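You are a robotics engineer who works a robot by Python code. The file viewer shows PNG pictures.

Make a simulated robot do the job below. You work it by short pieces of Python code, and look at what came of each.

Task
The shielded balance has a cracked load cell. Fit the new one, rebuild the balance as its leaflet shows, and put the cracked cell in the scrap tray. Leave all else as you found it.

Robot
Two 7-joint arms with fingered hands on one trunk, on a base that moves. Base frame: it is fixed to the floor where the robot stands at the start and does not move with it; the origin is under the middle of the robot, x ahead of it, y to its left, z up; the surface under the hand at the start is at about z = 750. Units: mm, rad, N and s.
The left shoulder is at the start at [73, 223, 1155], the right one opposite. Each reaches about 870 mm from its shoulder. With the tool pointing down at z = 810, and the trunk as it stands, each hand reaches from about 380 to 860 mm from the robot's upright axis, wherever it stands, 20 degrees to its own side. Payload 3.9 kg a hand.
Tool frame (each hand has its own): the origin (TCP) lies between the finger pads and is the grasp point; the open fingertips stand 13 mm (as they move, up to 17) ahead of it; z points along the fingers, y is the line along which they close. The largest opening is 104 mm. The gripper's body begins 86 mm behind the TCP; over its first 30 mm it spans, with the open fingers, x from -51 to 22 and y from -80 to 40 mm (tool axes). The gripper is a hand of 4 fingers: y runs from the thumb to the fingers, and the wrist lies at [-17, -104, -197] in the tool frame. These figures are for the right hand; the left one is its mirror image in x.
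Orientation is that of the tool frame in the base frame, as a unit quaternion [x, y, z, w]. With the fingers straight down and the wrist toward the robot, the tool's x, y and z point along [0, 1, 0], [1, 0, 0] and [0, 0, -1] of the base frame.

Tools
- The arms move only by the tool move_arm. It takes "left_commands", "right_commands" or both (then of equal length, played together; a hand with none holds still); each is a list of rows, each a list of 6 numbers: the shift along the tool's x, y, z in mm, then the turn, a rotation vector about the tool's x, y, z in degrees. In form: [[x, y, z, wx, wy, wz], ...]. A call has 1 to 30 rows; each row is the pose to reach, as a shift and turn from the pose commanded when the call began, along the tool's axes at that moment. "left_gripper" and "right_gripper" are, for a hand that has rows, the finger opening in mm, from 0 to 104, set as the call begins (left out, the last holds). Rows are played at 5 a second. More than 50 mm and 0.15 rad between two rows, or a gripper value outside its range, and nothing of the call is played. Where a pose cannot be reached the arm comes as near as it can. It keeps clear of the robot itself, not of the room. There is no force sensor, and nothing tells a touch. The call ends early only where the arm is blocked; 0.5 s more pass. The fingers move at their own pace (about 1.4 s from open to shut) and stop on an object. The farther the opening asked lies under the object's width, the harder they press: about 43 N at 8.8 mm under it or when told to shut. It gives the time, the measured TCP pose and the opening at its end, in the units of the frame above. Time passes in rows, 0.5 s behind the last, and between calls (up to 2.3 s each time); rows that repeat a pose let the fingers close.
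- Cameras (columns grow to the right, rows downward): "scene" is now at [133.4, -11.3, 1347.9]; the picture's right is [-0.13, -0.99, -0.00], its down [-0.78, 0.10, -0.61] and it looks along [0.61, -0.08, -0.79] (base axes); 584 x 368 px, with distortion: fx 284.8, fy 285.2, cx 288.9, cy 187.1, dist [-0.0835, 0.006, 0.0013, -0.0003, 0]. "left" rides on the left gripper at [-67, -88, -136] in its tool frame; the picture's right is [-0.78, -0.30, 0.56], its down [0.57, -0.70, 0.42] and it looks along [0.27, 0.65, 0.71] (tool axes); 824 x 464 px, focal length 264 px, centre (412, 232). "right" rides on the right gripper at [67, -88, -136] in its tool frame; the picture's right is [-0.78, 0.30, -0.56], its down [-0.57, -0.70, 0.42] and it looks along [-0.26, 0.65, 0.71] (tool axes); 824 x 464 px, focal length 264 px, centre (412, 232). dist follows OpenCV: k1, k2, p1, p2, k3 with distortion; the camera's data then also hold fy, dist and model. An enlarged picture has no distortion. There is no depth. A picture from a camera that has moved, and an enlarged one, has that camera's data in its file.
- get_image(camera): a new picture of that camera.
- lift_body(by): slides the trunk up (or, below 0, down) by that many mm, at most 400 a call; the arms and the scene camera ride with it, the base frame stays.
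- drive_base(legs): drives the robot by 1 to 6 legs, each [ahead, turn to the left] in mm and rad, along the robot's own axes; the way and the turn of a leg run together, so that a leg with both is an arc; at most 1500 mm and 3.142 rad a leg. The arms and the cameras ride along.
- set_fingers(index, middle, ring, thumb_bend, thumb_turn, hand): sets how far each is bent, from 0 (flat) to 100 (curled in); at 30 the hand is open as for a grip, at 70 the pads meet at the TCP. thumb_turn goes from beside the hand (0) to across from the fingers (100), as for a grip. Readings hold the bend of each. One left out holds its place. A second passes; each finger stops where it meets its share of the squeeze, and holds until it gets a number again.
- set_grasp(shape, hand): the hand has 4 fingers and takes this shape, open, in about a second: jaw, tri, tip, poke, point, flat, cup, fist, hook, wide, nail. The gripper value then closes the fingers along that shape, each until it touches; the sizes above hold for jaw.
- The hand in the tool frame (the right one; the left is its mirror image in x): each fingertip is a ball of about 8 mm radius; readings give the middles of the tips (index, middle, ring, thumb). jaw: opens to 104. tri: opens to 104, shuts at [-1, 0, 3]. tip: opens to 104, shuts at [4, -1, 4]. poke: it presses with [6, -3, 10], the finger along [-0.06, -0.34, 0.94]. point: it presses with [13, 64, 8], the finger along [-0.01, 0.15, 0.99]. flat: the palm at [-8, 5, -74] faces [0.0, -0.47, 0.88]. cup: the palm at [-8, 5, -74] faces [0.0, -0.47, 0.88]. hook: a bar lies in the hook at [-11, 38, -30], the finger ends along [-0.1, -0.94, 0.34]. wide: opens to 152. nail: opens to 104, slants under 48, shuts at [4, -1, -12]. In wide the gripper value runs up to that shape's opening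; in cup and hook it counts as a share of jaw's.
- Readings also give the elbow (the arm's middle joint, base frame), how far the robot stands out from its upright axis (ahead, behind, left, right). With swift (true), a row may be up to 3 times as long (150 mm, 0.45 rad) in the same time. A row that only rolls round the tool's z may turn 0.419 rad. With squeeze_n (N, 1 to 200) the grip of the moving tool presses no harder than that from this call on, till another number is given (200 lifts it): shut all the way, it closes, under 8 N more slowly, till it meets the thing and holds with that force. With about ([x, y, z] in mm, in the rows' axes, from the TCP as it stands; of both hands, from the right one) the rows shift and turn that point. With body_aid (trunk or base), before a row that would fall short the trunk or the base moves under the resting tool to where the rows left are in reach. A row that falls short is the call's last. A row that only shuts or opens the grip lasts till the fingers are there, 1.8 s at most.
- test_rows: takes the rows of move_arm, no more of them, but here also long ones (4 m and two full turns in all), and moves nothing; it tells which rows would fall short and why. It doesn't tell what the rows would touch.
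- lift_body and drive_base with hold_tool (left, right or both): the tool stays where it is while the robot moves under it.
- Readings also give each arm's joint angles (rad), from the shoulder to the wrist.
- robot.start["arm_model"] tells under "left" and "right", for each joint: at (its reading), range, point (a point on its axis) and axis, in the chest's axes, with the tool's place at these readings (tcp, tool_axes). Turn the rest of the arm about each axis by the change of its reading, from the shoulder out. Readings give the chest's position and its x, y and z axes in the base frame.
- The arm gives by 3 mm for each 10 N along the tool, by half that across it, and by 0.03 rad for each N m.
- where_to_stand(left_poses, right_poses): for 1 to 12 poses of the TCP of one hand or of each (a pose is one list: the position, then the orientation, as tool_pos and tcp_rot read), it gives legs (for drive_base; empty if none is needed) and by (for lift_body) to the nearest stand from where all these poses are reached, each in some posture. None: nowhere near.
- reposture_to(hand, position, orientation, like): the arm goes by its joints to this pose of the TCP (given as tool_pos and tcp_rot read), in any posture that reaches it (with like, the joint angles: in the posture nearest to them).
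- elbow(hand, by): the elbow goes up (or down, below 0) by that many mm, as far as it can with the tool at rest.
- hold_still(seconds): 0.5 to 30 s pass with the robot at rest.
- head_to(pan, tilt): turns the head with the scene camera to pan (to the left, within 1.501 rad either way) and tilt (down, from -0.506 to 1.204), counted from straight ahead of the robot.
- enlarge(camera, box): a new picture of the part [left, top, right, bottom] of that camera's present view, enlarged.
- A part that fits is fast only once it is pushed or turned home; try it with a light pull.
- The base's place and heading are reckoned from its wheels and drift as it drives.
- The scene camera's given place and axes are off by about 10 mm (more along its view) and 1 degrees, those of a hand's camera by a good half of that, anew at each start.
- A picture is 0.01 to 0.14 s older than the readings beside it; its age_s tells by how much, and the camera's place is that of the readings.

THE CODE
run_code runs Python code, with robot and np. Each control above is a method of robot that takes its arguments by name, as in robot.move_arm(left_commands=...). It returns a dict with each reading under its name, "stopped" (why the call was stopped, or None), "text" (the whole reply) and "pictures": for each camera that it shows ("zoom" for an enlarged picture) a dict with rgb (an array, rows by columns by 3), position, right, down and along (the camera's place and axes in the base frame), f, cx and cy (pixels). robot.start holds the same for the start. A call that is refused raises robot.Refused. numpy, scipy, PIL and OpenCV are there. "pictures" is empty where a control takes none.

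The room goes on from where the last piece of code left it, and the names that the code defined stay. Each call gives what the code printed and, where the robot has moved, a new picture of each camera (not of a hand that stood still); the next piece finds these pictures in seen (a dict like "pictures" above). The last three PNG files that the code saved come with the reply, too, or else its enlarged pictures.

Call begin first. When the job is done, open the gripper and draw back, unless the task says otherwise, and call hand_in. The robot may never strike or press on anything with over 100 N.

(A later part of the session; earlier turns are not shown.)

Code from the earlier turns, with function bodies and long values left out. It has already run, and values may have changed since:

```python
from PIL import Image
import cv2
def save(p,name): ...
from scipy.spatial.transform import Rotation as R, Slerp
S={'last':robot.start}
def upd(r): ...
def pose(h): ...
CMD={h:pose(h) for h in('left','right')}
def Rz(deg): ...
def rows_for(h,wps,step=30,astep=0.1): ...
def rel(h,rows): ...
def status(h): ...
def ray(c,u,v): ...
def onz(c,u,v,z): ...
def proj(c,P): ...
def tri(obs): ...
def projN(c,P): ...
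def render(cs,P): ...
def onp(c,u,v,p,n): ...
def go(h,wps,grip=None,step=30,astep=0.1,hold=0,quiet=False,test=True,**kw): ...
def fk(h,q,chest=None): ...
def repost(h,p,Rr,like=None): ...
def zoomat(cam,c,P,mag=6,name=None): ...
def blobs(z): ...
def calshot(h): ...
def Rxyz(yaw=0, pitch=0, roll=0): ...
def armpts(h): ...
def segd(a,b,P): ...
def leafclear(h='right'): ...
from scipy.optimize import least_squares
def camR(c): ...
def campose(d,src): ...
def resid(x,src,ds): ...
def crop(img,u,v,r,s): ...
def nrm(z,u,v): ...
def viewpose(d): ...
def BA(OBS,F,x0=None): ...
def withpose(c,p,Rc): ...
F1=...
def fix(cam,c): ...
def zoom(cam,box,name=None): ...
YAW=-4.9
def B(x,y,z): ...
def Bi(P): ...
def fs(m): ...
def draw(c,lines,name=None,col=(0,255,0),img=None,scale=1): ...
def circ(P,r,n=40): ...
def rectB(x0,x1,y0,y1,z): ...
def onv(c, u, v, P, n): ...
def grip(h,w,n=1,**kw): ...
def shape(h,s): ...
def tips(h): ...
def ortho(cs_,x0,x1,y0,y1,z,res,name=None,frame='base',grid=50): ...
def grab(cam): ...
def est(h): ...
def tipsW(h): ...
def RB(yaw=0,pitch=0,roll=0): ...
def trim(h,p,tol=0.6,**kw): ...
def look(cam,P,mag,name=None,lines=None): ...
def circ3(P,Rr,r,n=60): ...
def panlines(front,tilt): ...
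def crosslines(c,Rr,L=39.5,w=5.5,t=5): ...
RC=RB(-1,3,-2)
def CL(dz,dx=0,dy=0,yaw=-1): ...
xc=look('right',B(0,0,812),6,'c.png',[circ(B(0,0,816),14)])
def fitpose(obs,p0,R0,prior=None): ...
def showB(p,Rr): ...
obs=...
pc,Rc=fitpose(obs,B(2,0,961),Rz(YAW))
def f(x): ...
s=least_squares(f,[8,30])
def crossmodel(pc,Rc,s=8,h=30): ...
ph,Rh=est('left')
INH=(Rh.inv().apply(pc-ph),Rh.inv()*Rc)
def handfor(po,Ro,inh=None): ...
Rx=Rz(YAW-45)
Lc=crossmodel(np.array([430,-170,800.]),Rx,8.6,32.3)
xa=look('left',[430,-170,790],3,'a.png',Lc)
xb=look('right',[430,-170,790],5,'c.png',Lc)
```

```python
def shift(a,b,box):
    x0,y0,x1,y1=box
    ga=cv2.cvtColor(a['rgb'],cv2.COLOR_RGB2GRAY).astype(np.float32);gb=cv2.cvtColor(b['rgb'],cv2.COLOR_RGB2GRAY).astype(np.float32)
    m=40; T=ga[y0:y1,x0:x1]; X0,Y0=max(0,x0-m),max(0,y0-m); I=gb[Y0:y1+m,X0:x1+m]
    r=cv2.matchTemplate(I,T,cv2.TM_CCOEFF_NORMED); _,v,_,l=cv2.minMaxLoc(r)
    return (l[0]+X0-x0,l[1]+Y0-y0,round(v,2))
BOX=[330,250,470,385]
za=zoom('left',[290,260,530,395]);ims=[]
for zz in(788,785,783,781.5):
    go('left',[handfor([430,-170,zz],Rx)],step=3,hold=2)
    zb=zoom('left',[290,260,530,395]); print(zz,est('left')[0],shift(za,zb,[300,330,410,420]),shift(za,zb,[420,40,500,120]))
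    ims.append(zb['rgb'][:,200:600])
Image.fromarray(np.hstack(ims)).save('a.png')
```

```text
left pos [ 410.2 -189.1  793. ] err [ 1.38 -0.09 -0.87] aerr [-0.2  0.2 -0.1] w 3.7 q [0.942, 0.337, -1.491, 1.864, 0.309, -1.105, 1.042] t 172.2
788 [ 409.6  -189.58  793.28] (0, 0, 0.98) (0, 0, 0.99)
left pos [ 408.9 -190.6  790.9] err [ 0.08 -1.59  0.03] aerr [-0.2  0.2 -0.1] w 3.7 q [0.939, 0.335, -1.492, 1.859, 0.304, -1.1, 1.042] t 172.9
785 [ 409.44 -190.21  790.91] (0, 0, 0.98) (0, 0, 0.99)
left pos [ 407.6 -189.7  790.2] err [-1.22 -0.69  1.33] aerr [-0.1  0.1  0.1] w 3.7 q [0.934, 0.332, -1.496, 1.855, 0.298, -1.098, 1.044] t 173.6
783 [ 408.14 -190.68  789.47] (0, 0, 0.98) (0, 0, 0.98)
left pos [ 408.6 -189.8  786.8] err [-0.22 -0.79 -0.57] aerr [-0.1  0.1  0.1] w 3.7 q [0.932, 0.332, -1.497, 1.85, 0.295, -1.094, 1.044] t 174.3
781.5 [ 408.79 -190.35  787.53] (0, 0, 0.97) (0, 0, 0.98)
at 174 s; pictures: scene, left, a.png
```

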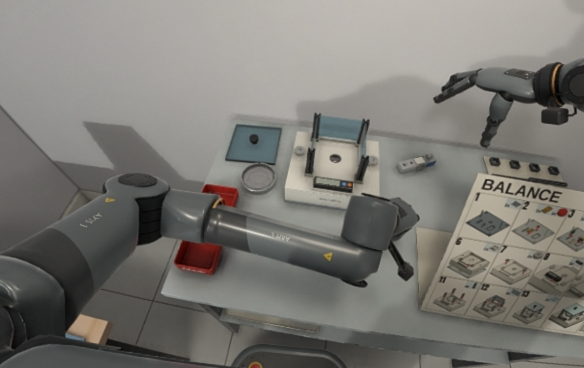

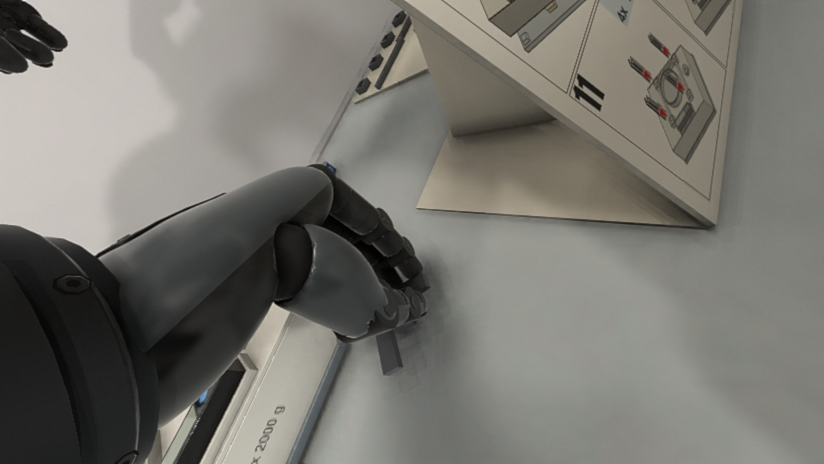

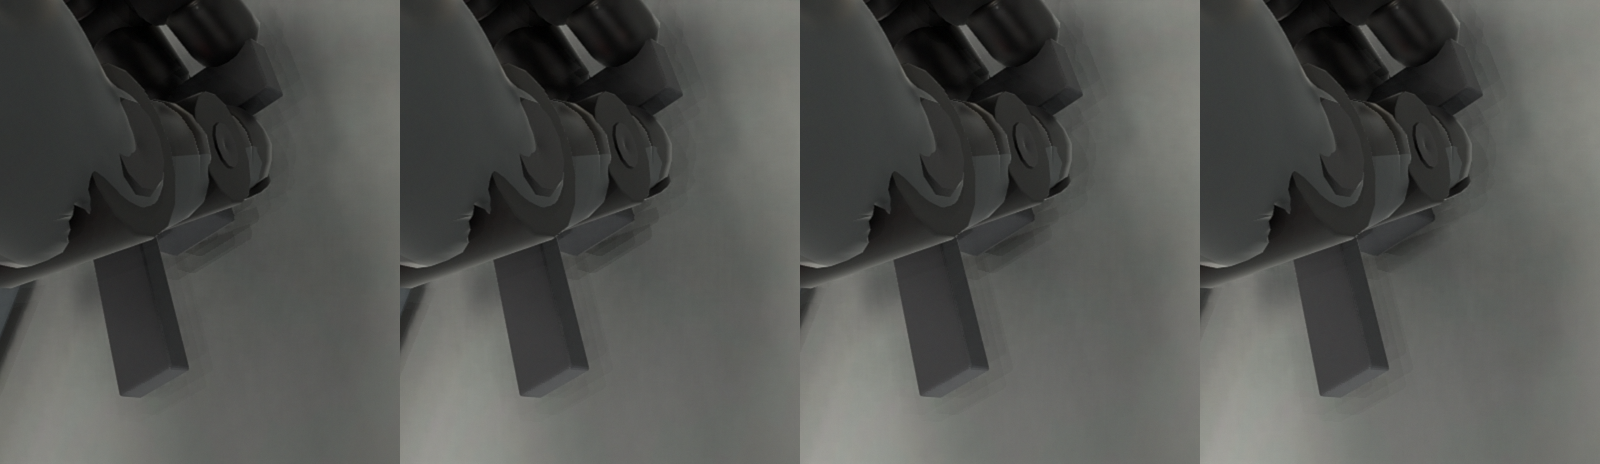

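```python
ims=[]
for zz in(780.5,779.5,778.5,777.5,776.5):
    go('left',[handfor([430,-170,zz],Rx)],step=3,hold=2,quiet=True)
    zb=zoom('left',[290,260,530,395]); s1=shift(za,zb,[300,330,410,420]); print(zz,est('left')[0],s1,shift(za,zb,[420,40,500,120]))
    ims.append(zb['rgb'][:,200:600])
    if abs(s1[0])+abs(s1[1])>=2: break
Image.fromarray(np.hstack(ims)).save('a.png')
```

```text
780.5 [ 409.01 -189.29  785.93] (0, 0, 0.97) (0, 0, 0.98)
779.5 [ 410.2  -189.38  785.85] (-1, -1, 0.97) (0, 0, 0.98)
at 176 s; pictures: scene, a.png
```

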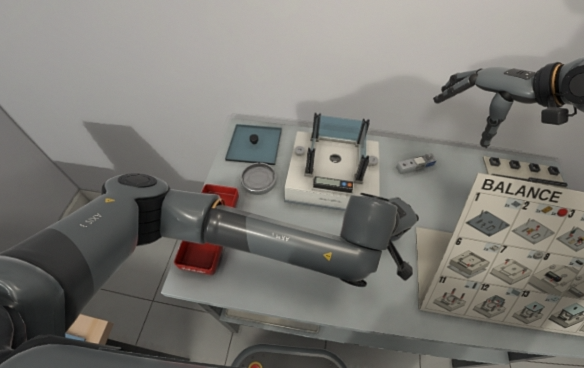

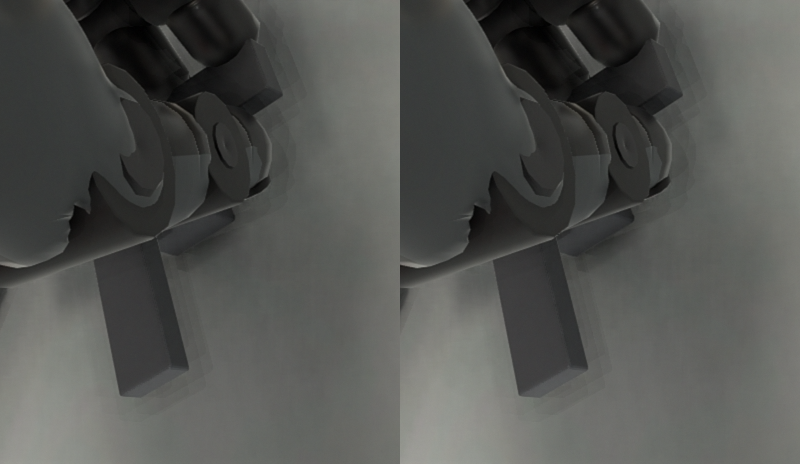

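```python
go('left',[handfor([430,-170,779.0],Rx)],step=3,hold=1,quiet=True)
grip('left',0,n=2,squeeze_n=3); tips('left')
zb=zoom('left',[290,260,530,395]); print(shift(za,zb,[300,330,410,420]))
grip('left',26); tips('left')
zb2=zoom('left',[290,260,530,395]); print(shift(za,zb2,[300,330,410,420]))
Image.fromarray(np.hstack([zb['rgb'],zb2['rgb']])).save('a.png')
```

```text
left tri w 4.8 bend [69.0, 68.0, 100.0, 68.0, 100.0] tips [[-8.7, 10.4, 3.9], [11.3, 9.9, 4.9], [29.7, -5.4, -62.9], [1.5, -15.0, 3.2]]
(-7, -1, 0.97)
left tri w 25.9 bend [60.0, 60.0, 96.0, 60.0, 100.0] tips [[-8.8, 20.3, 4.4], [11.5, 20.7, 4.1], [29.4, -7.0, -54.6], [0.3, -22.1, 3.5]]
(-10, 6, 0.97)
at 178 s; pictures: scene, left, a.png
```

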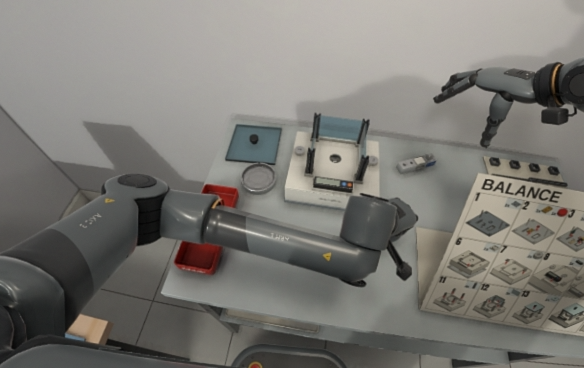

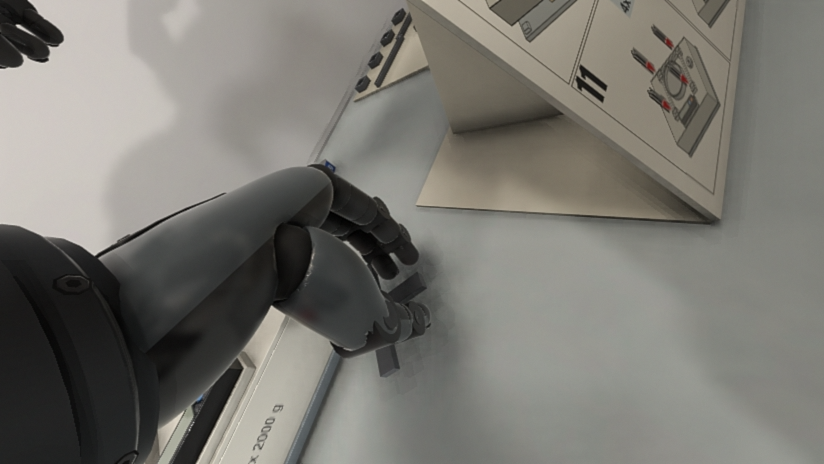

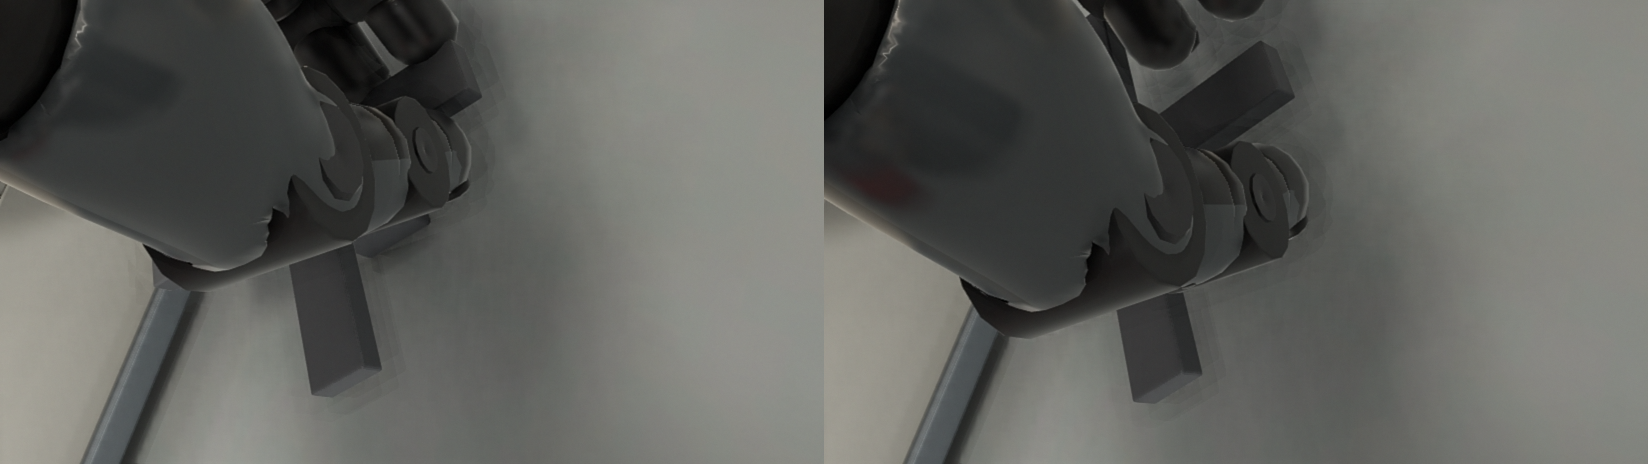

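```python
p=CMD['left'][0]
go('left',[(p+[-1,-1,25],None)],step=4,hold=0)
go('left',[(np.array([400,-130,850.]),None),(np.array([420,-60,950.]),None)],step=20)
RN=RB(0,2,-1.5)
go('left',[(B(0,89.7,945),RN)],grip=42,hold=1)
go('left',[(B(0,89.7,865),RN)],step=12,hold=2)
Ln=[circ(B(0.5,89.7,829.5),12.7),circ(B(0.5,89.7,816),12.7),circ(B(0.5,89.7,829.5),4)]
na=look('left',B(0,89.7,825),5,'a.png',Ln);nb=look('right',B(0,89.7,825),6,'b.png',Ln);look('scene',[430,-170,770],6,'c.png',crossmodel(np.array([430,-170,780.]),Rx,8.6,30));
```

```text
left pos [ 407.4 -189.3  809.4] err [-0.42  0.71 -0.47] aerr [-0.1  0.1  0.1] w 26.0 q [0.967, 0.346, -1.475, 1.901, 0.335, -1.134, 1.045] t 180.1
left pos [417.5 -61.1 950.1] err [-2.5 -1.1  0.1] aerr [-0.2  0.3 -0.2] w 26.0 q [1.023, 0.838, -1.164, 2.412, 0.707, -1.253, 0.909] t 182.7
left pos [603.6  19.7 944.3] err [-1.33  1.33 -0.7 ] aerr [-0.1  0.1 -0. ] w 40.8 q [1.063, 0.768, -1.077, 1.934, 0.663, -1.395, 1.258] t 184.9
left pos [604.2  18.8 864.2] err [-0.73  0.43 -0.8 ] aerr [-0.   0.2 -0.1] w 40.8 q [0.958, 0.719, -1.18, 1.847, 0.504, -1.265, 1.3] t 186.7
at 187 s; pictures: scene, left, a.png, b.png, c.png
```

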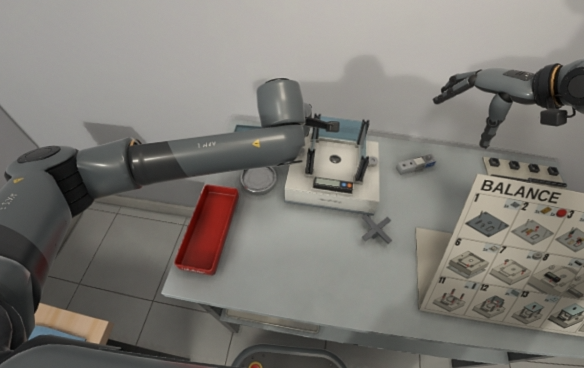

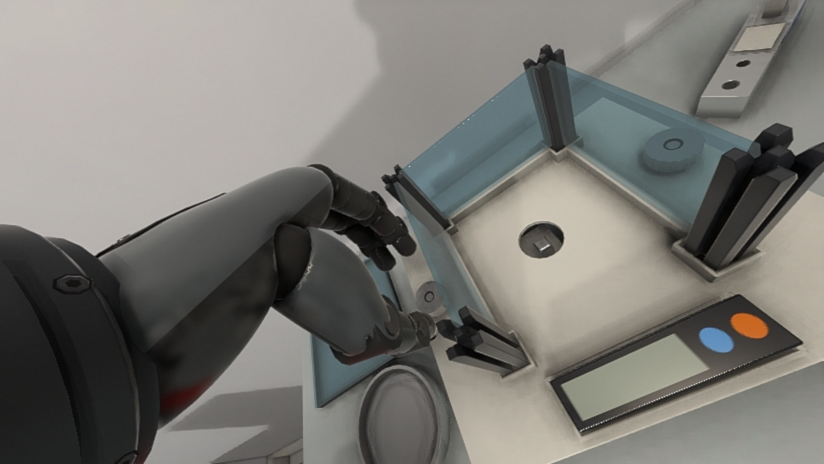

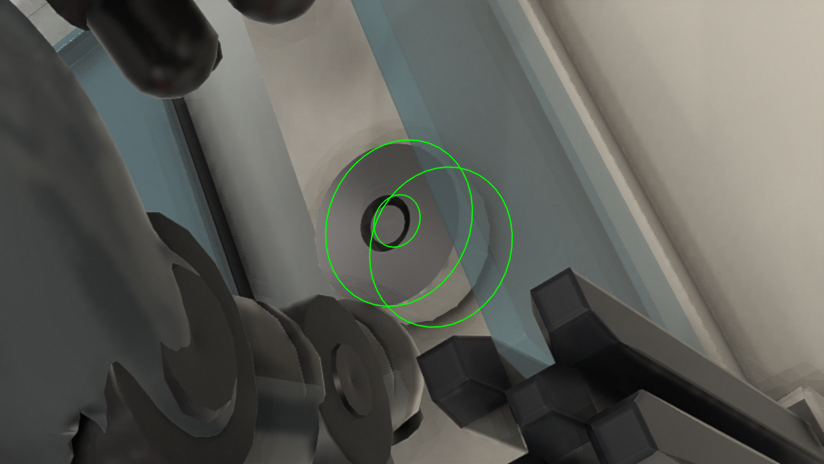

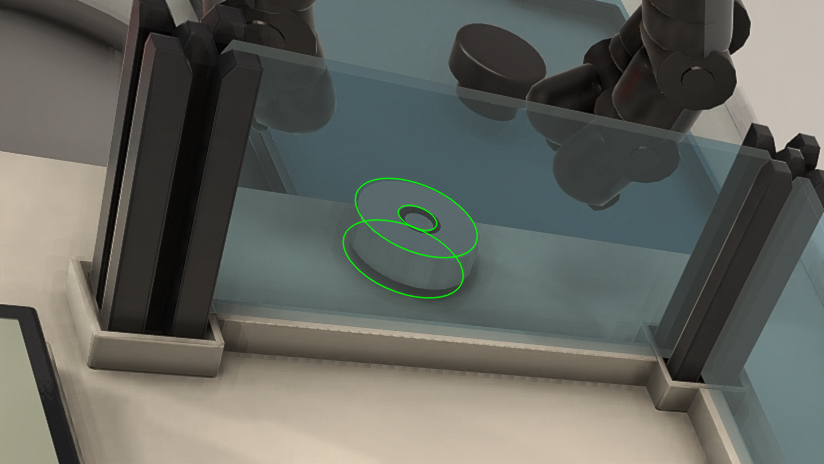

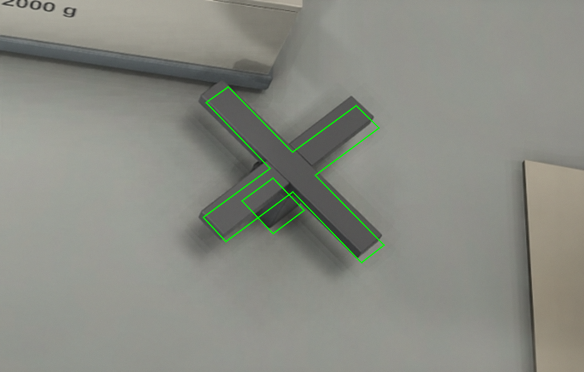

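```python
print(Bi(tri([(na,385,223),(nb,419,219)])[0]))
go('left',[(B(2.0,90.0,840),RN)],step=8,hold=1)
go('left',[(B(2.0,90.0,830.3),RN)],step=3,hold=2); print(Bi(tipsW('left')))
look('right',B(0,89.7,825),6,'a.png')
grip('left',0,squeeze_n=10); tips('left'); print(Bi(tipsW('left')))
NUTPICK=(CMD['left'],est('left'))
z0=look('right',B(0,89.7,825),6,'b.png')
go('left',[(B(2.0,90.0,834.3),RN)],step=1,hold=2); tips('left')
z1=look('right',B(0,89.7,825),6,'c.png',Ln)
```

```text
[  2.38  92.58 826.84]
left pos [606.2  16.9 840.7] err [-0.75 -1.6   0.7 ] aerr [-0.   0.2 -0.1] w 40.8 q [0.949, 0.703, -1.218, 1.799, 0.476, -1.218, 1.319] t 187.8
left pos [605.9  19.7 829.9] err [-1.05  1.2  -0.4 ] aerr [-0.   0.2 -0.1] w 40.8 q [0.934, 0.696, -1.227, 1.785, 0.456, -1.203, 1.323] t 189.1
[[ 30.33  82.02 826.87]
 [ 30.76 101.93 827.14]
 [ -7.42 123.03 882.83]
 [-28.76  90.74 826.03]]
left tri w 15.9 bend [64.0, 65.0, 98.0, 61.0, 100.0] tips [[-8.3, 14.9, 5.5], [10.6, 15.8, 4.3], [30.1, -7.0, -58.2], [0.4, -20.4, 2.5]]
[[ 16.57  82.46 825.32]
 [ 17.47 101.38 826.03]
 [ -7.39 122.61 887.17]
 [-18.79  91.28 826.88]]
left pos [606.4  17.6 831.5] err [-0.55 -0.9  -2.8 ] aerr [-0.   0.3 -0. ] w 14.9 q [0.935, 0.696, -1.225, 1.789, 0.459, -1.208, 1.323] t 192.2
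left tri w 14.9 bend [64.0, 65.0, 100.0, 62.0, 100.0] tips [[-7.3, 13.4, 4.8], [10.5, 13.1, 4.1], [29.4, -3.7, -63.9], [0.4, -20.4, 2.5]]
at 192 s; pictures: scene, left, a.png, b.png, c.png
```

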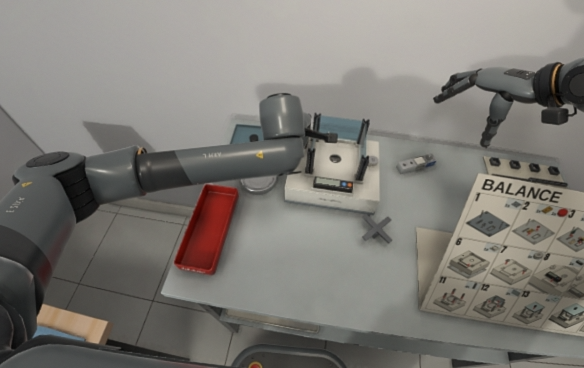

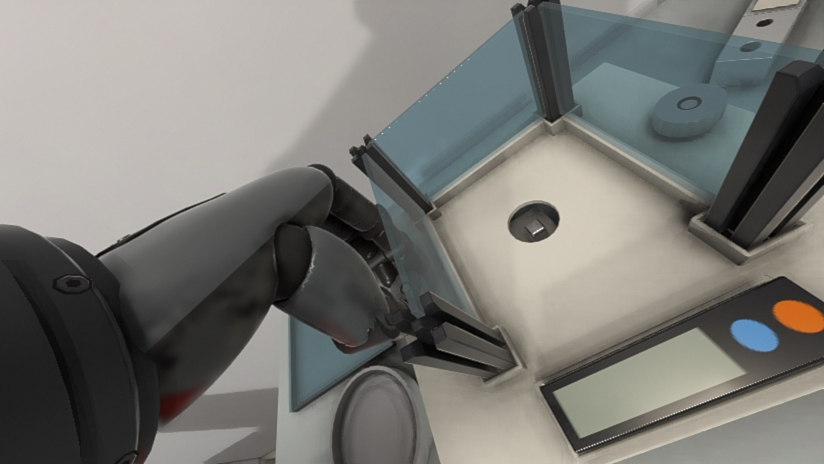

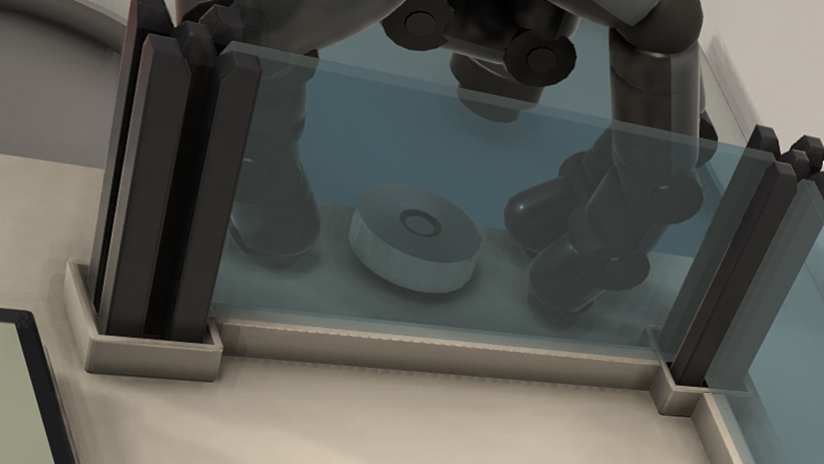

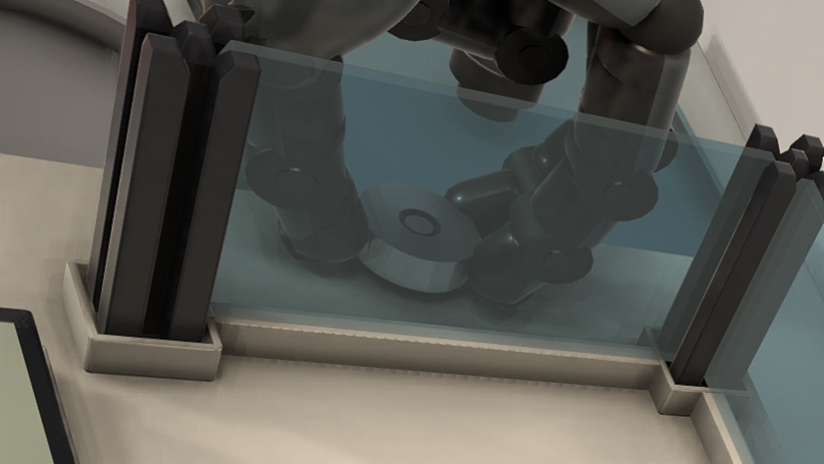

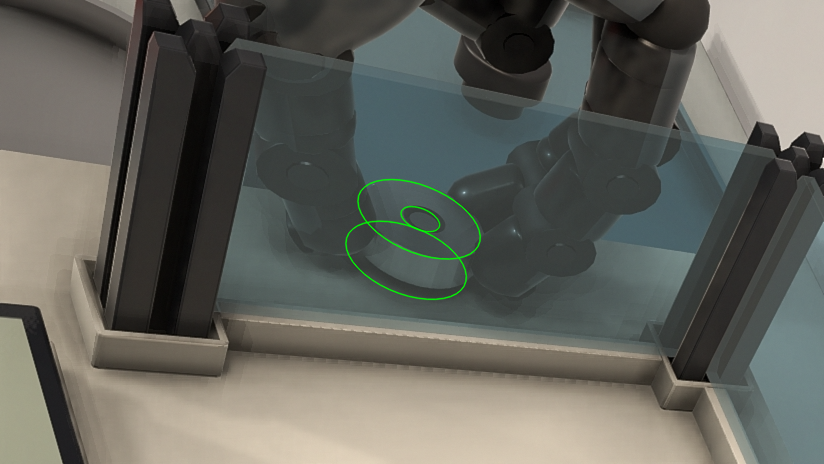

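```python
print(z0['cx'],z0['cy'],z1['cx'],z1['cy'])
for n,b in dict(socket=[70,300,230,385],backsocket=[640,360,740,420],nut=[395,200,445,245],pan=[5,5,110,70],display=[2,290,80,400],housingedge=[5,140,90,180],postTop=[745,120,820,190]).items(): print(n,shift(z0,z1,b))
print(est('left')[0],CMD['left'][0],fk('left',S['left_joint angles'])[0])
r=upd(robot.head_to(pan=-0.05,tilt=0.8))
look('scene',B(-60,90,790),6,'a.png',[rectB(-108.7,81.3,-109.5,109.5,762),rectB(-108.7,81.3,-109.5,109.5,752),rectB(-106.7,79.3,-107.5,107.5,816)]);
```

```text
1419.4 782.3 1414.4 773.3
socket (7, -4, 0.99)
backsocket (2, -5, 0.99)
nut (5, -3, 0.96)
pan (7, -2, 1.0)
display (8, -4, 1.0)
housingedge (19, -1, 0.99)
postTop (1, -2, 0.99)
[606.38  18.19 831.51] [606.95  18.5  834.3 ] [605.75  18.15 832.67]
at 193 s; pictures: scene, a.png
```

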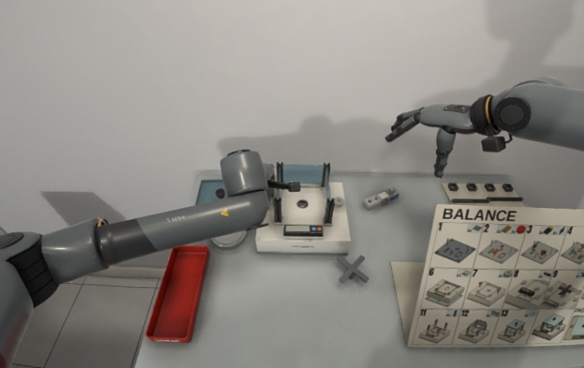

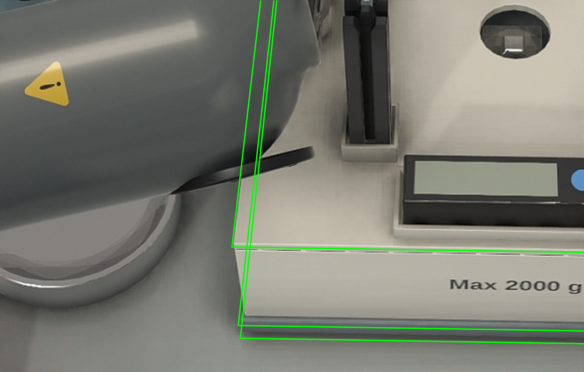

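```python
c=grab('right');u,v=proj(c,B(0,89.7,825));BX=[int(u-70),int(v-39),int(u-70)+138,int(v-39)+78]
z0=zoom('right',BX);ims=[z0['rgb'][120:340,200:620]]
for dz in(835.8,837.3,838.8):
    go('left',[(B(2.0,90.0,dz),RN)],step=1,hold=1,quiet=True)
    z1=zoom('right',BX); ims.append(z1['rgb'][120:340,200:620])
    s1=shift(z0,z1,[395,195,450,245]); s2=shift(z0,z1,[70,300,230,385])
    print(dz,est('left')[0],fk('left',S['left_joint angles'])[0],S['left_width'],s1,s2)
    if abs(s1[1])>3: break
Image.fromarray(np.hstack(ims)).save('a.png')
```

```text
835.8 [607.91  17.81 832.65] [606.47  18.79 834.07] 14.2 (0, -1, 0.99) (0, -1, 0.99)
837.3 [607.89  17.82 832.99] [606.45  18.59 834.59] 14.1 (-1, -1, 0.98) (-1, -1, 1.0)
838.8 [607.24  18.24 840.18] [604.8   18.33 839.61] 10.2 (5, -17, 0.35) (7, 2, 0.99)
at 197 s; pictures: scene, left, a.png
```

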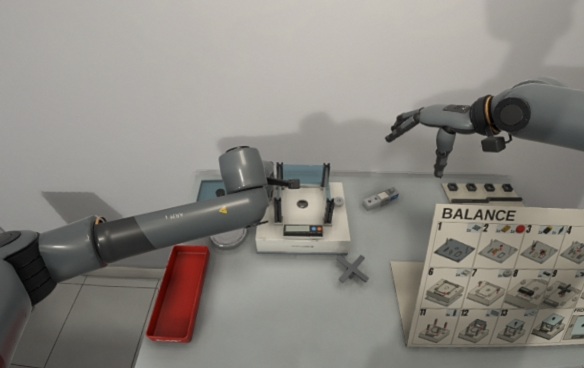

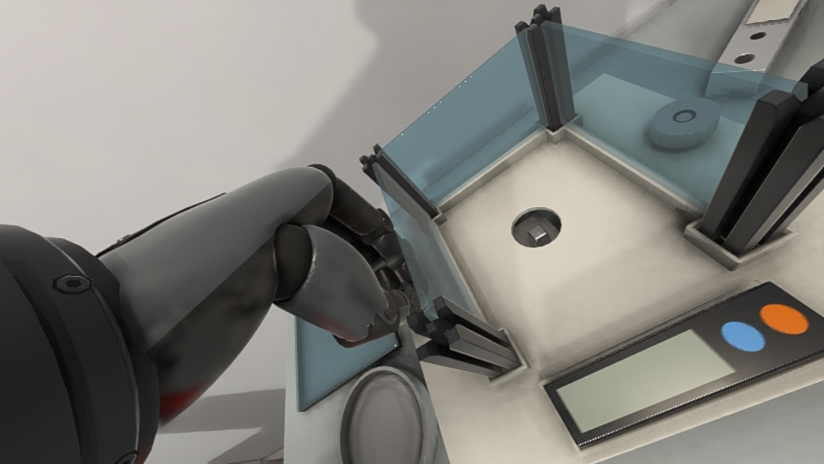

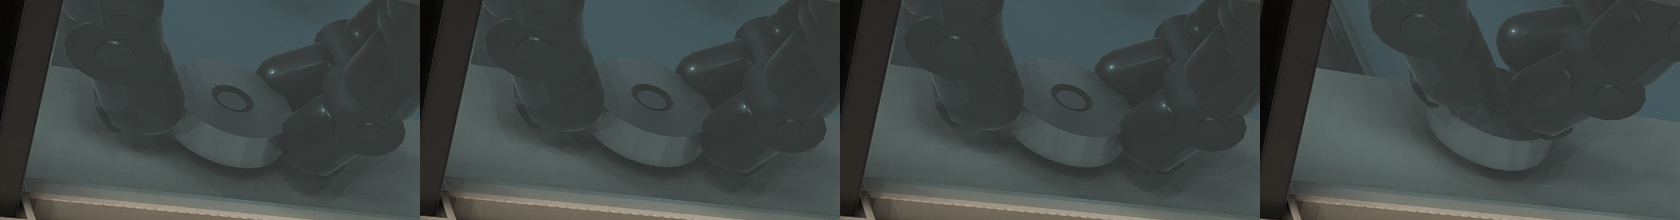

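```python
grip('left',42)
go('left',[(B(2.0,90.0,865),RN)],step=8,hold=2)
z1=zoom('right',BX); print(shift(z0,z1,[395,195,450,245]),shift(z0,z1,[70,300,230,385]),shift(z0,z1,[5,5,110,70]),shift(z0,z1,[745,120,820,190]))
HB=[rectB(-108.7,81.3,-109.5,109.5,762),rectB(-106.7,79.3,-107.5,107.5,816),circ(B(0,0,816),14),circ(B(0.5,89.7,829.5),12.7),circ(B(0.5,-89.5,829.5),12.7),[F1['O']],[F1['B']]]
look('scene',B(-20,0,810),3.5,'a.png',HB);look('right',B(-20,0,810),2.2,'b.png',HB);
Image.fromarray(np.hstack([z0['rgb'],z1['rgb']])).save('c.png')
```

```text
left pos [605.7  18.7 865.1] err [-1.25  0.2   0.1 ] aerr [-0.1  0.1 -0.2] w 42.2 q [0.967, 0.721, -1.18, 1.843, 0.515, -1.265, 1.299] t 201.0
(3, 2, 0.77) (4, 1, 0.99) (3, 2, 1.0) (2, 2, 0.99)
at 201 s; pictures: scene, left, a.png, b.png, c.png
```

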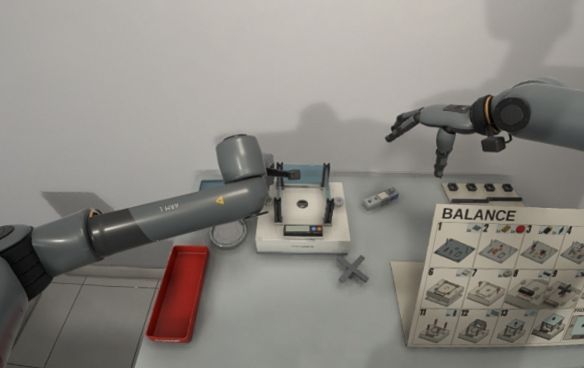

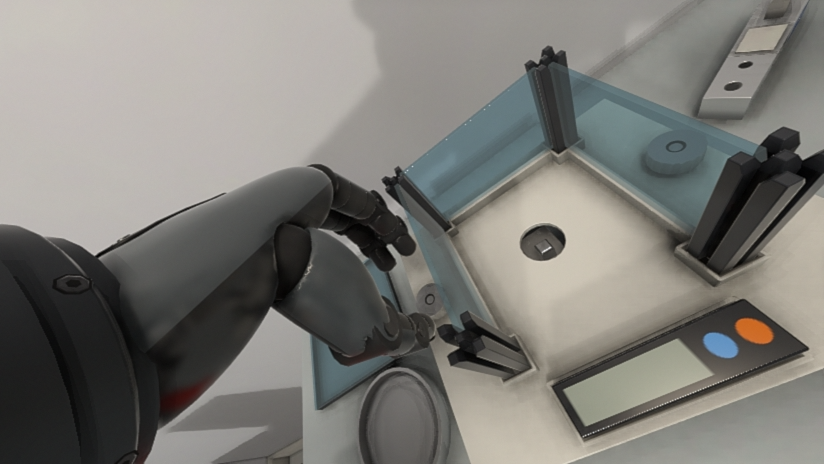

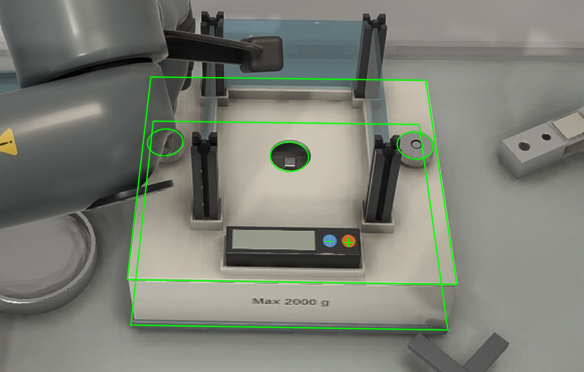

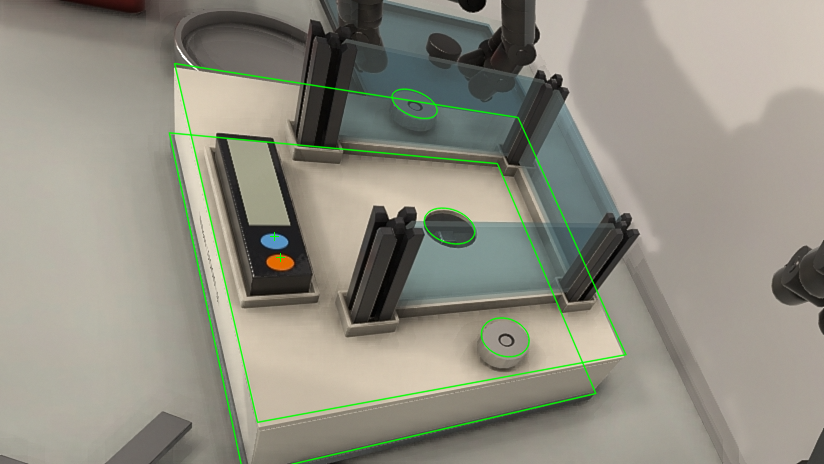

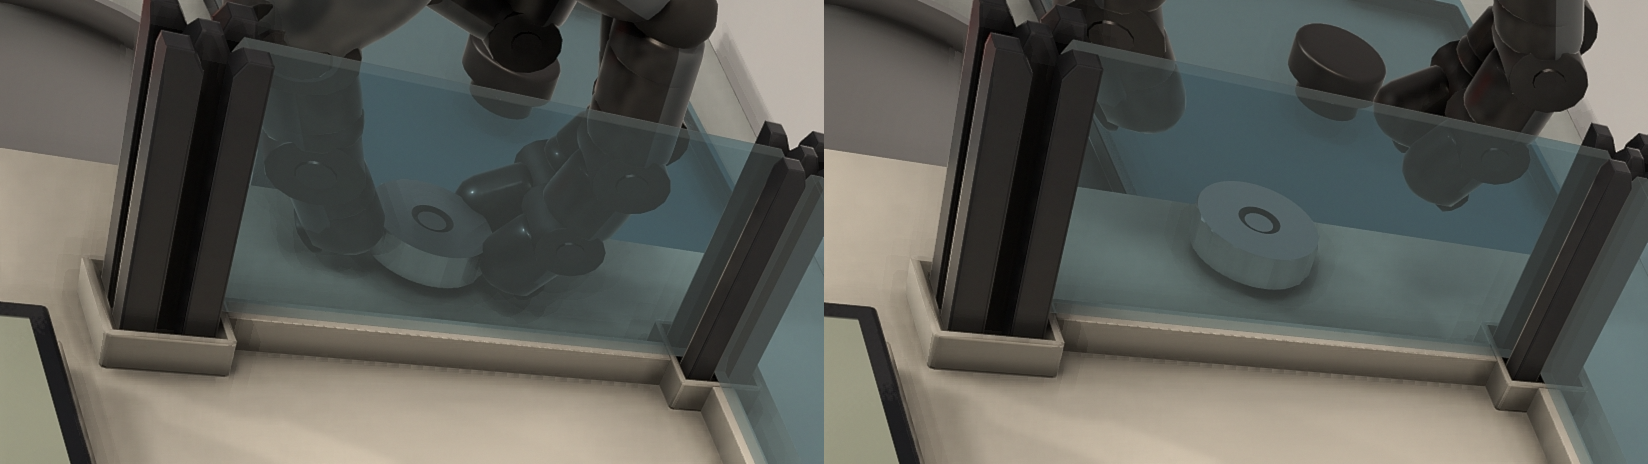

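```python
go('left',[(B(2.0,89.0,950),RN),(B(0,20,960),RN)],grip=36,step=20,hold=2); tips('left')
ha=look('left',CMD['left'][0]+[0,0,30],1.6,'a.png'); hb=look('right',CMD['left'][0]+[-10,0,45],2.2,'b.png'); HP=est('left')
```

```text
left pos [599.4 -49.3 960.3] err [0.42 1.78 0.3 ] aerr [ 0.1  0.1 -0.2] w 34.1 q [1.168, 0.572, -1.119, 1.813, 0.653, -1.471, 1.319] t 203.4
left tri w 34.1 bend [56.0, 56.0, 95.0, 57.0, 100.0] tips [[-9.5, 25.8, 3.4], [10.9, 26.5, 3.4], [29.5, -7.2, -53.8], [-0.4, -25.4, 2.3]]
at 203 s; pictures: scene, left, a.png, b.png
```

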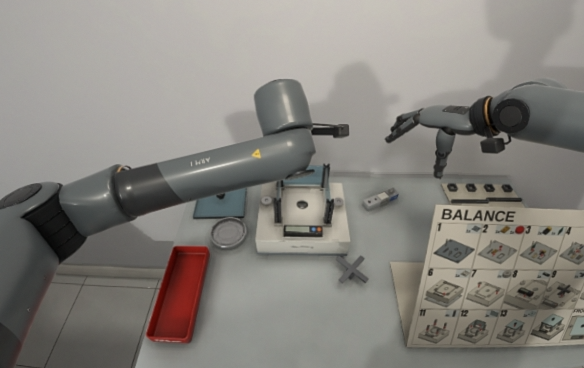

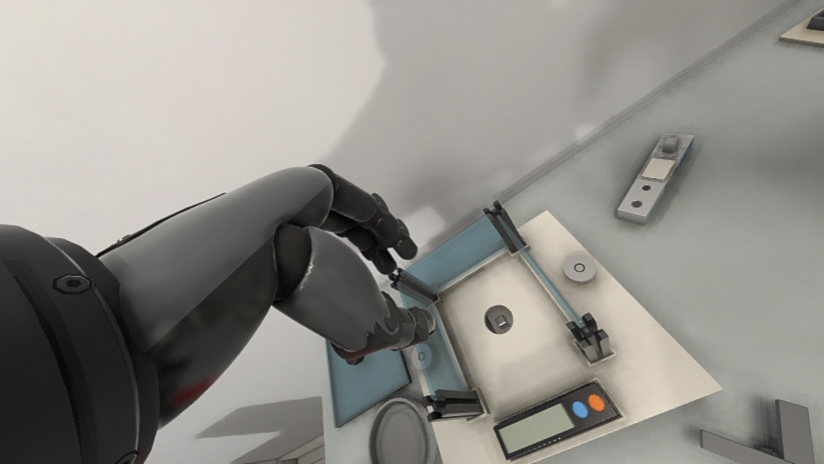

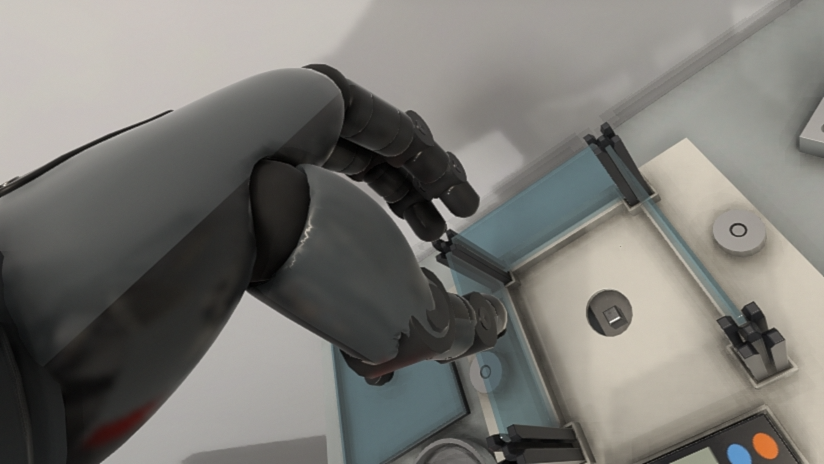

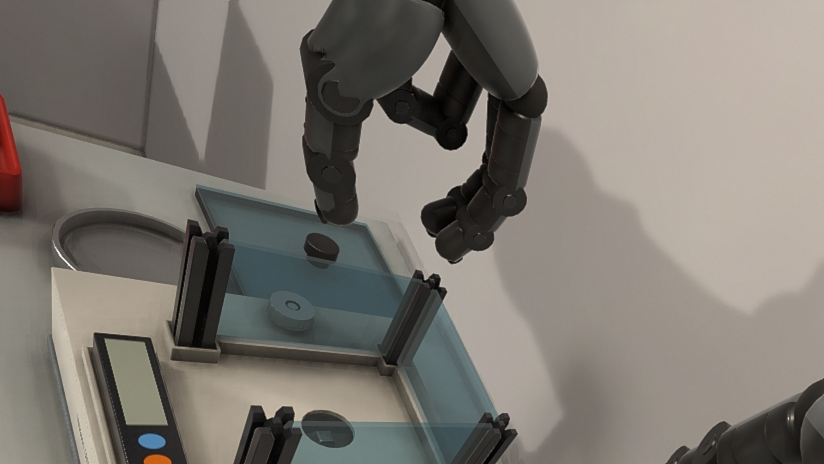

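```python
def T(P): return HP[1].inv().apply(P-HP[0])
for n,a,b in [('thumbIP',(487,318),(332,174)),('thumbMCP',(432,320),(338,98)),('idxDIP',(456,167),(482,239)),('idxPIP',(421,127),(511,201))]:
    P,e=tri([(ha,*a),(hb,*b)]); print(n,T(P),e)
def onx(c,u,v,x): return T(onp(c,u,v,HP[0]+HP[1].apply([x,0,0]),HP[1].apply([1,0,0])))
for n,uv,x in [('idxMCP',(527,95),-12),('thumbfat',(375,40),-2),('thumbMCPc',(336,85),0),('ringDIP',(401,107),22),('ringPIP',(453,137),22),('idxtip',(452,244),-9.5),('thtip',(338,205),0)]: print(n,onx(hb,*uv,x))
```

```text
thumbIP [-10.89 -34.55 -13.16] [0.38 0.38]
thumbMCP [ -9.79 -39.34 -43.21] [0.27 0.27]
idxDIP [-17.59  36.64  -5.63] [0.08 0.08]
idxPIP [-20.83  40.38 -31.95] [0.53 0.53]
idxMCP [-12.    30.87 -75.28]
thumbfat [ -2.   -28.64 -65.32]
thumbMCPc [  0.   -36.98 -43.36]
ringDIP [ 22.    -1.06 -35.51]
ringPIP [ 22.    26.35 -31.45]
idxtip [-9.5  27.89  6.42]
thtip [ -0.   -24.88   6.93]
at 203 s; pictures: none, as the robot has not moved
```

```python
def nutpose(h,N,yaw,z,pitch=2,roll=None,off=-1.5):
    if roll is None: roll=-1.5 if h=='left' else 1.5
    Rr=RB(yaw,pitch,roll); p=np.array([N[0],N[1],z])-Rz(YAW+yaw).apply([off,0,0])
    return p,Rr
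def twist(h,N,y0,y1,z0,z1=None,da=5,**kw):
    z1=z0 if z1 is None else z1
    n=max(1,int(np.ceil(abs(y1-y0)/da)))
    return go(h,[nutpose(h,N,y0+(y1-y0)*i/n,z0+(z1-z0)*i/n) for i in range(1,n+1)],quiet=True,astep=0.14,**kw)
NL=B(0.6,90.7,0)
def nutview(): return zoom('right',BX)
go('left',[(B(2.0,90.0,960),RN),nutpose('left',NL,0,860),nutpose('left',NL,0,835)],step=15,hold=1)
twist('left',NL,0,-10,835,830.3,hold=1)
v0=nutview(); ims=[v0['rgb'][120:340,200:620]]
for k in range(4):
    grip('left',0,squeeze_n=18); t0=np.array(S['left_fingertips'])
    twist('left',NL,-10,16,830.3,hold=1); status('left'); t1=np.array(S['left_fingertips']); print(t0[[0,1,3]].ravel(),t1[[0,1,3]].ravel())
    if k==0: look('right',B(0,89.7,850),4,'b.png')
    grip('left',34)
    twist('left',NL,16,-10,830.3,hold=1,da=7)
    v=nutview(); ims.append(v['rgb'][120:340,200:620])
Image.fromarray(np.clip((np.hstack(ims).astype(float)-40)*3,0,255).astype(np.uint8)).save('a.png')
```

```text
left pos [606.9  18.1 834.5] err [-0.21 -1.08 -0.5 ] aerr [-0.1  0.1 -0.2] w 34.1 q [0.937, 0.698, -1.223, 1.791, 0.463, -1.208, 1.321] t 206.7
left pos [607.2  19.3 830.5] err [ 0.11 -0.3   0.2 ] aerr [-0.   0.2  0.1] w 15.7 q [0.929, 0.595, -1.211, 1.73, 0.389, -1.419, 1.546] t 210.5
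[ -7.5  13.7   4.3  11.2  12.6   3.9  -0.6 -21.6   2.1] [ -7.5  13.7   4.3  11.2  12.6   3.9  -0.2 -19.6   2.8]
left pos [605.9  21.9 830.5] err [-1.19  2.3   0.2 ] aerr [ 0.1  0.1 -0.3] w 16.1 q [0.922, 0.6, -1.21, 1.74, 0.384, -1.421, 1.545] t 215.7
[ -7.7  17.5   4.4  11.7  14.4   3.8  -0.1 -21.6   2.2] [ -9.   16.    3.4  11.2  12.1   3.8   1.5 -18.6   2.7]
left pos [608.3  18.9 831. ] err [ 1.21 -0.7   0.7 ] aerr [ 0.  -0.1 -0.1] w 15.1 q [0.922, 0.595, -1.211, 1.733, 0.377, -1.417, 1.548] t 221.1
[ -8.1  13.8   4.9  10.7  12.7   4.   -0.1 -21.2   3.5] [ -8.   13.4   3.8  10.7  12.7   4.   -0.1 -19.3   2.1]
left pos [606.6  18.7 829.7] err [-0.49 -0.9  -0.6 ] aerr [-0.3  0.1  0. ] w 16.7 q [0.925, 0.599, -1.211, 1.738, 0.389, -1.419, 1.55] t 227.3
[ -7.8  14.1   4.1  10.4  14.1   4.2  -0.4 -19.6   2.2] [ -7.8  14.1   4.1  10.4  14.1   4.2   1.2 -18.4   2.1]
at 230 s; pictures: scene, left, b.png
```

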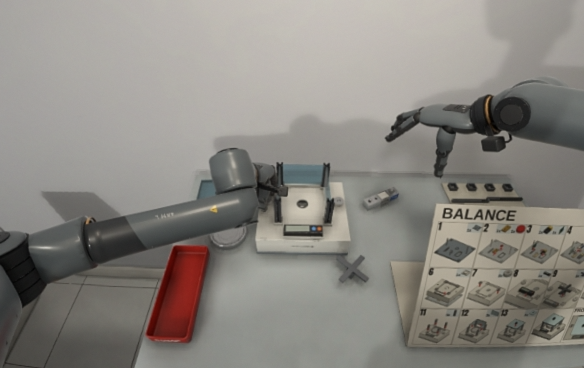

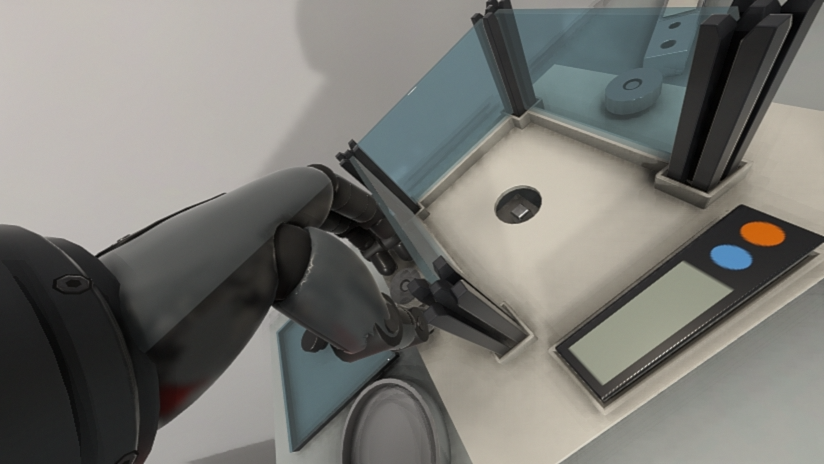

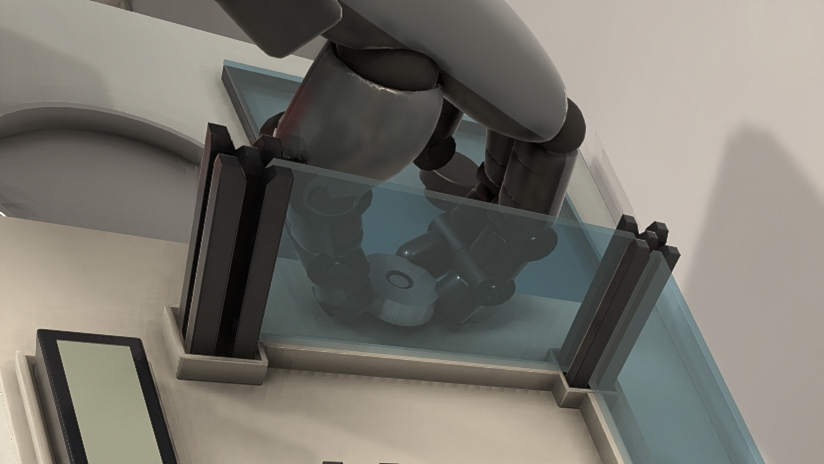

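```python
def enh(a,lo=40,g=3): return np.clip((a.astype(float)-lo)*g,0,255).astype(np.uint8)
Image.fromarray(cv2.resize(enh(np.hstack([i[40:190,140:310] for i in ims])),None,fx=2,fy=2,interpolation=cv2.INTER_CUBIC)).save('a.png')
```

```text
at 230 s; pictures: a.png
```

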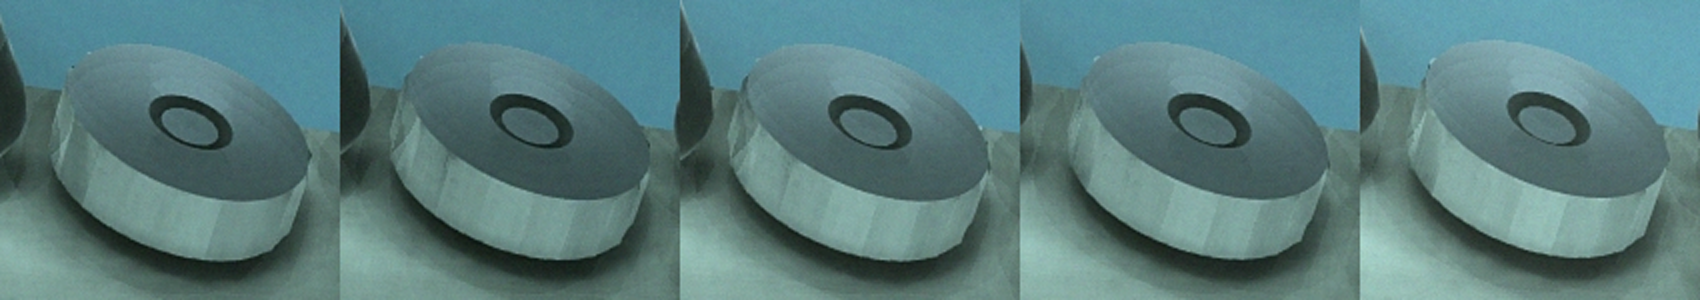

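```python
def subshift(a,b,box,m=40):
    x0,y0,x1,y1=box
    ga=cv2.cvtColor(a['rgb'],cv2.COLOR_RGB2GRAY).astype(np.float32);gb=cv2.cvtColor(b['rgb'],cv2.COLOR_RGB2GRAY).astype(np.float32)
    T_=ga[y0:y1,x0:x1]; X0,Y0=max(0,x0-m),max(0,y0-m); I=gb[Y0:y1+m,X0:x1+m]
    r=cv2.matchTemplate(I,T_,cv2.TM_CCOEFF_NORMED); _,v,_,(i,j)=cv2.minMaxLoc(r)
    dx=dy=0
    if 0<i<r.shape[1]-1: dx=0.5*(r[j,i-1]-r[j,i+1])/(r[j,i-1]-2*r[j,i]+r[j,i+1])
    if 0<j<r.shape[0]-1: dy=0.5*(r[j-1,i]-r[j+1,i])/(r[j-1,i]-2*r[j,i]+r[j+1,i])
    return np.array([i+dx+X0-x0,j+dy+Y0-y0,v])
up=proj(v0,B(0,90,830))-proj(v0,B(0,90,829)); print(up)
def rise(v,box=[408,202,462,240]):
    a=subshift(v0,v,box);b=subshift(v0,v,[70,300,230,385])
    return round(float((a[:2]-b[:2])@up/(up@up)),2),round(a[2],2)
print(rise(v))
zN=830.8; turned=104; ims=[]
for k in range(8):
    grip('left',0,squeeze_n=14)
    twist('left',NL,-10 if k==0 else -11,17,zN,zN+1.5,hold=1); turned+=28
    r1=rise(nutview()); zz=est('left')[0][2]-zN
    if r1[0]>zN-830.3+1.2: print('free?',r1); break
    grip('left',34)
    v=nutview(); r2=rise(v,[375,222,470,285]); ims.append(v['rgb'][160:310,340:510])
    print(turned,r1,r2,round(zz,1))
    zN=830.3+max(0,r2[0])
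    twist('left',NL,17,-11,zN,hold=1,da=7)
Image.fromarray(enh(np.hstack(ims))).save('a.png')
```

```text
[ 0.99 -3.11]
(0.27, np.float64(0.94))
132 (0.36, np.float64(0.81)) (0.45, np.float64(0.75)) -0.2
160 (0.4, np.float64(0.73)) (0.66, np.float64(0.81)) 0.3
188 (0.63, np.float64(0.77)) (0.72, np.float64(0.71)) -0.2
216 (0.72, np.float64(0.74)) (0.72, np.float64(0.66)) -0.5
244 (0.95, np.float64(0.75)) (0.87, np.float64(0.76)) -2.0
272 (0.97, np.float64(0.73)) (0.96, np.float64(0.79)) 0.5
300 (1.0, np.float64(0.73)) (1.03, np.float64(0.78)) -0.4
328 (1.28, np.float64(0.73)) (1.08, np.float64(0.74)) -0.2
at 277 s; pictures: scene, a.png
```

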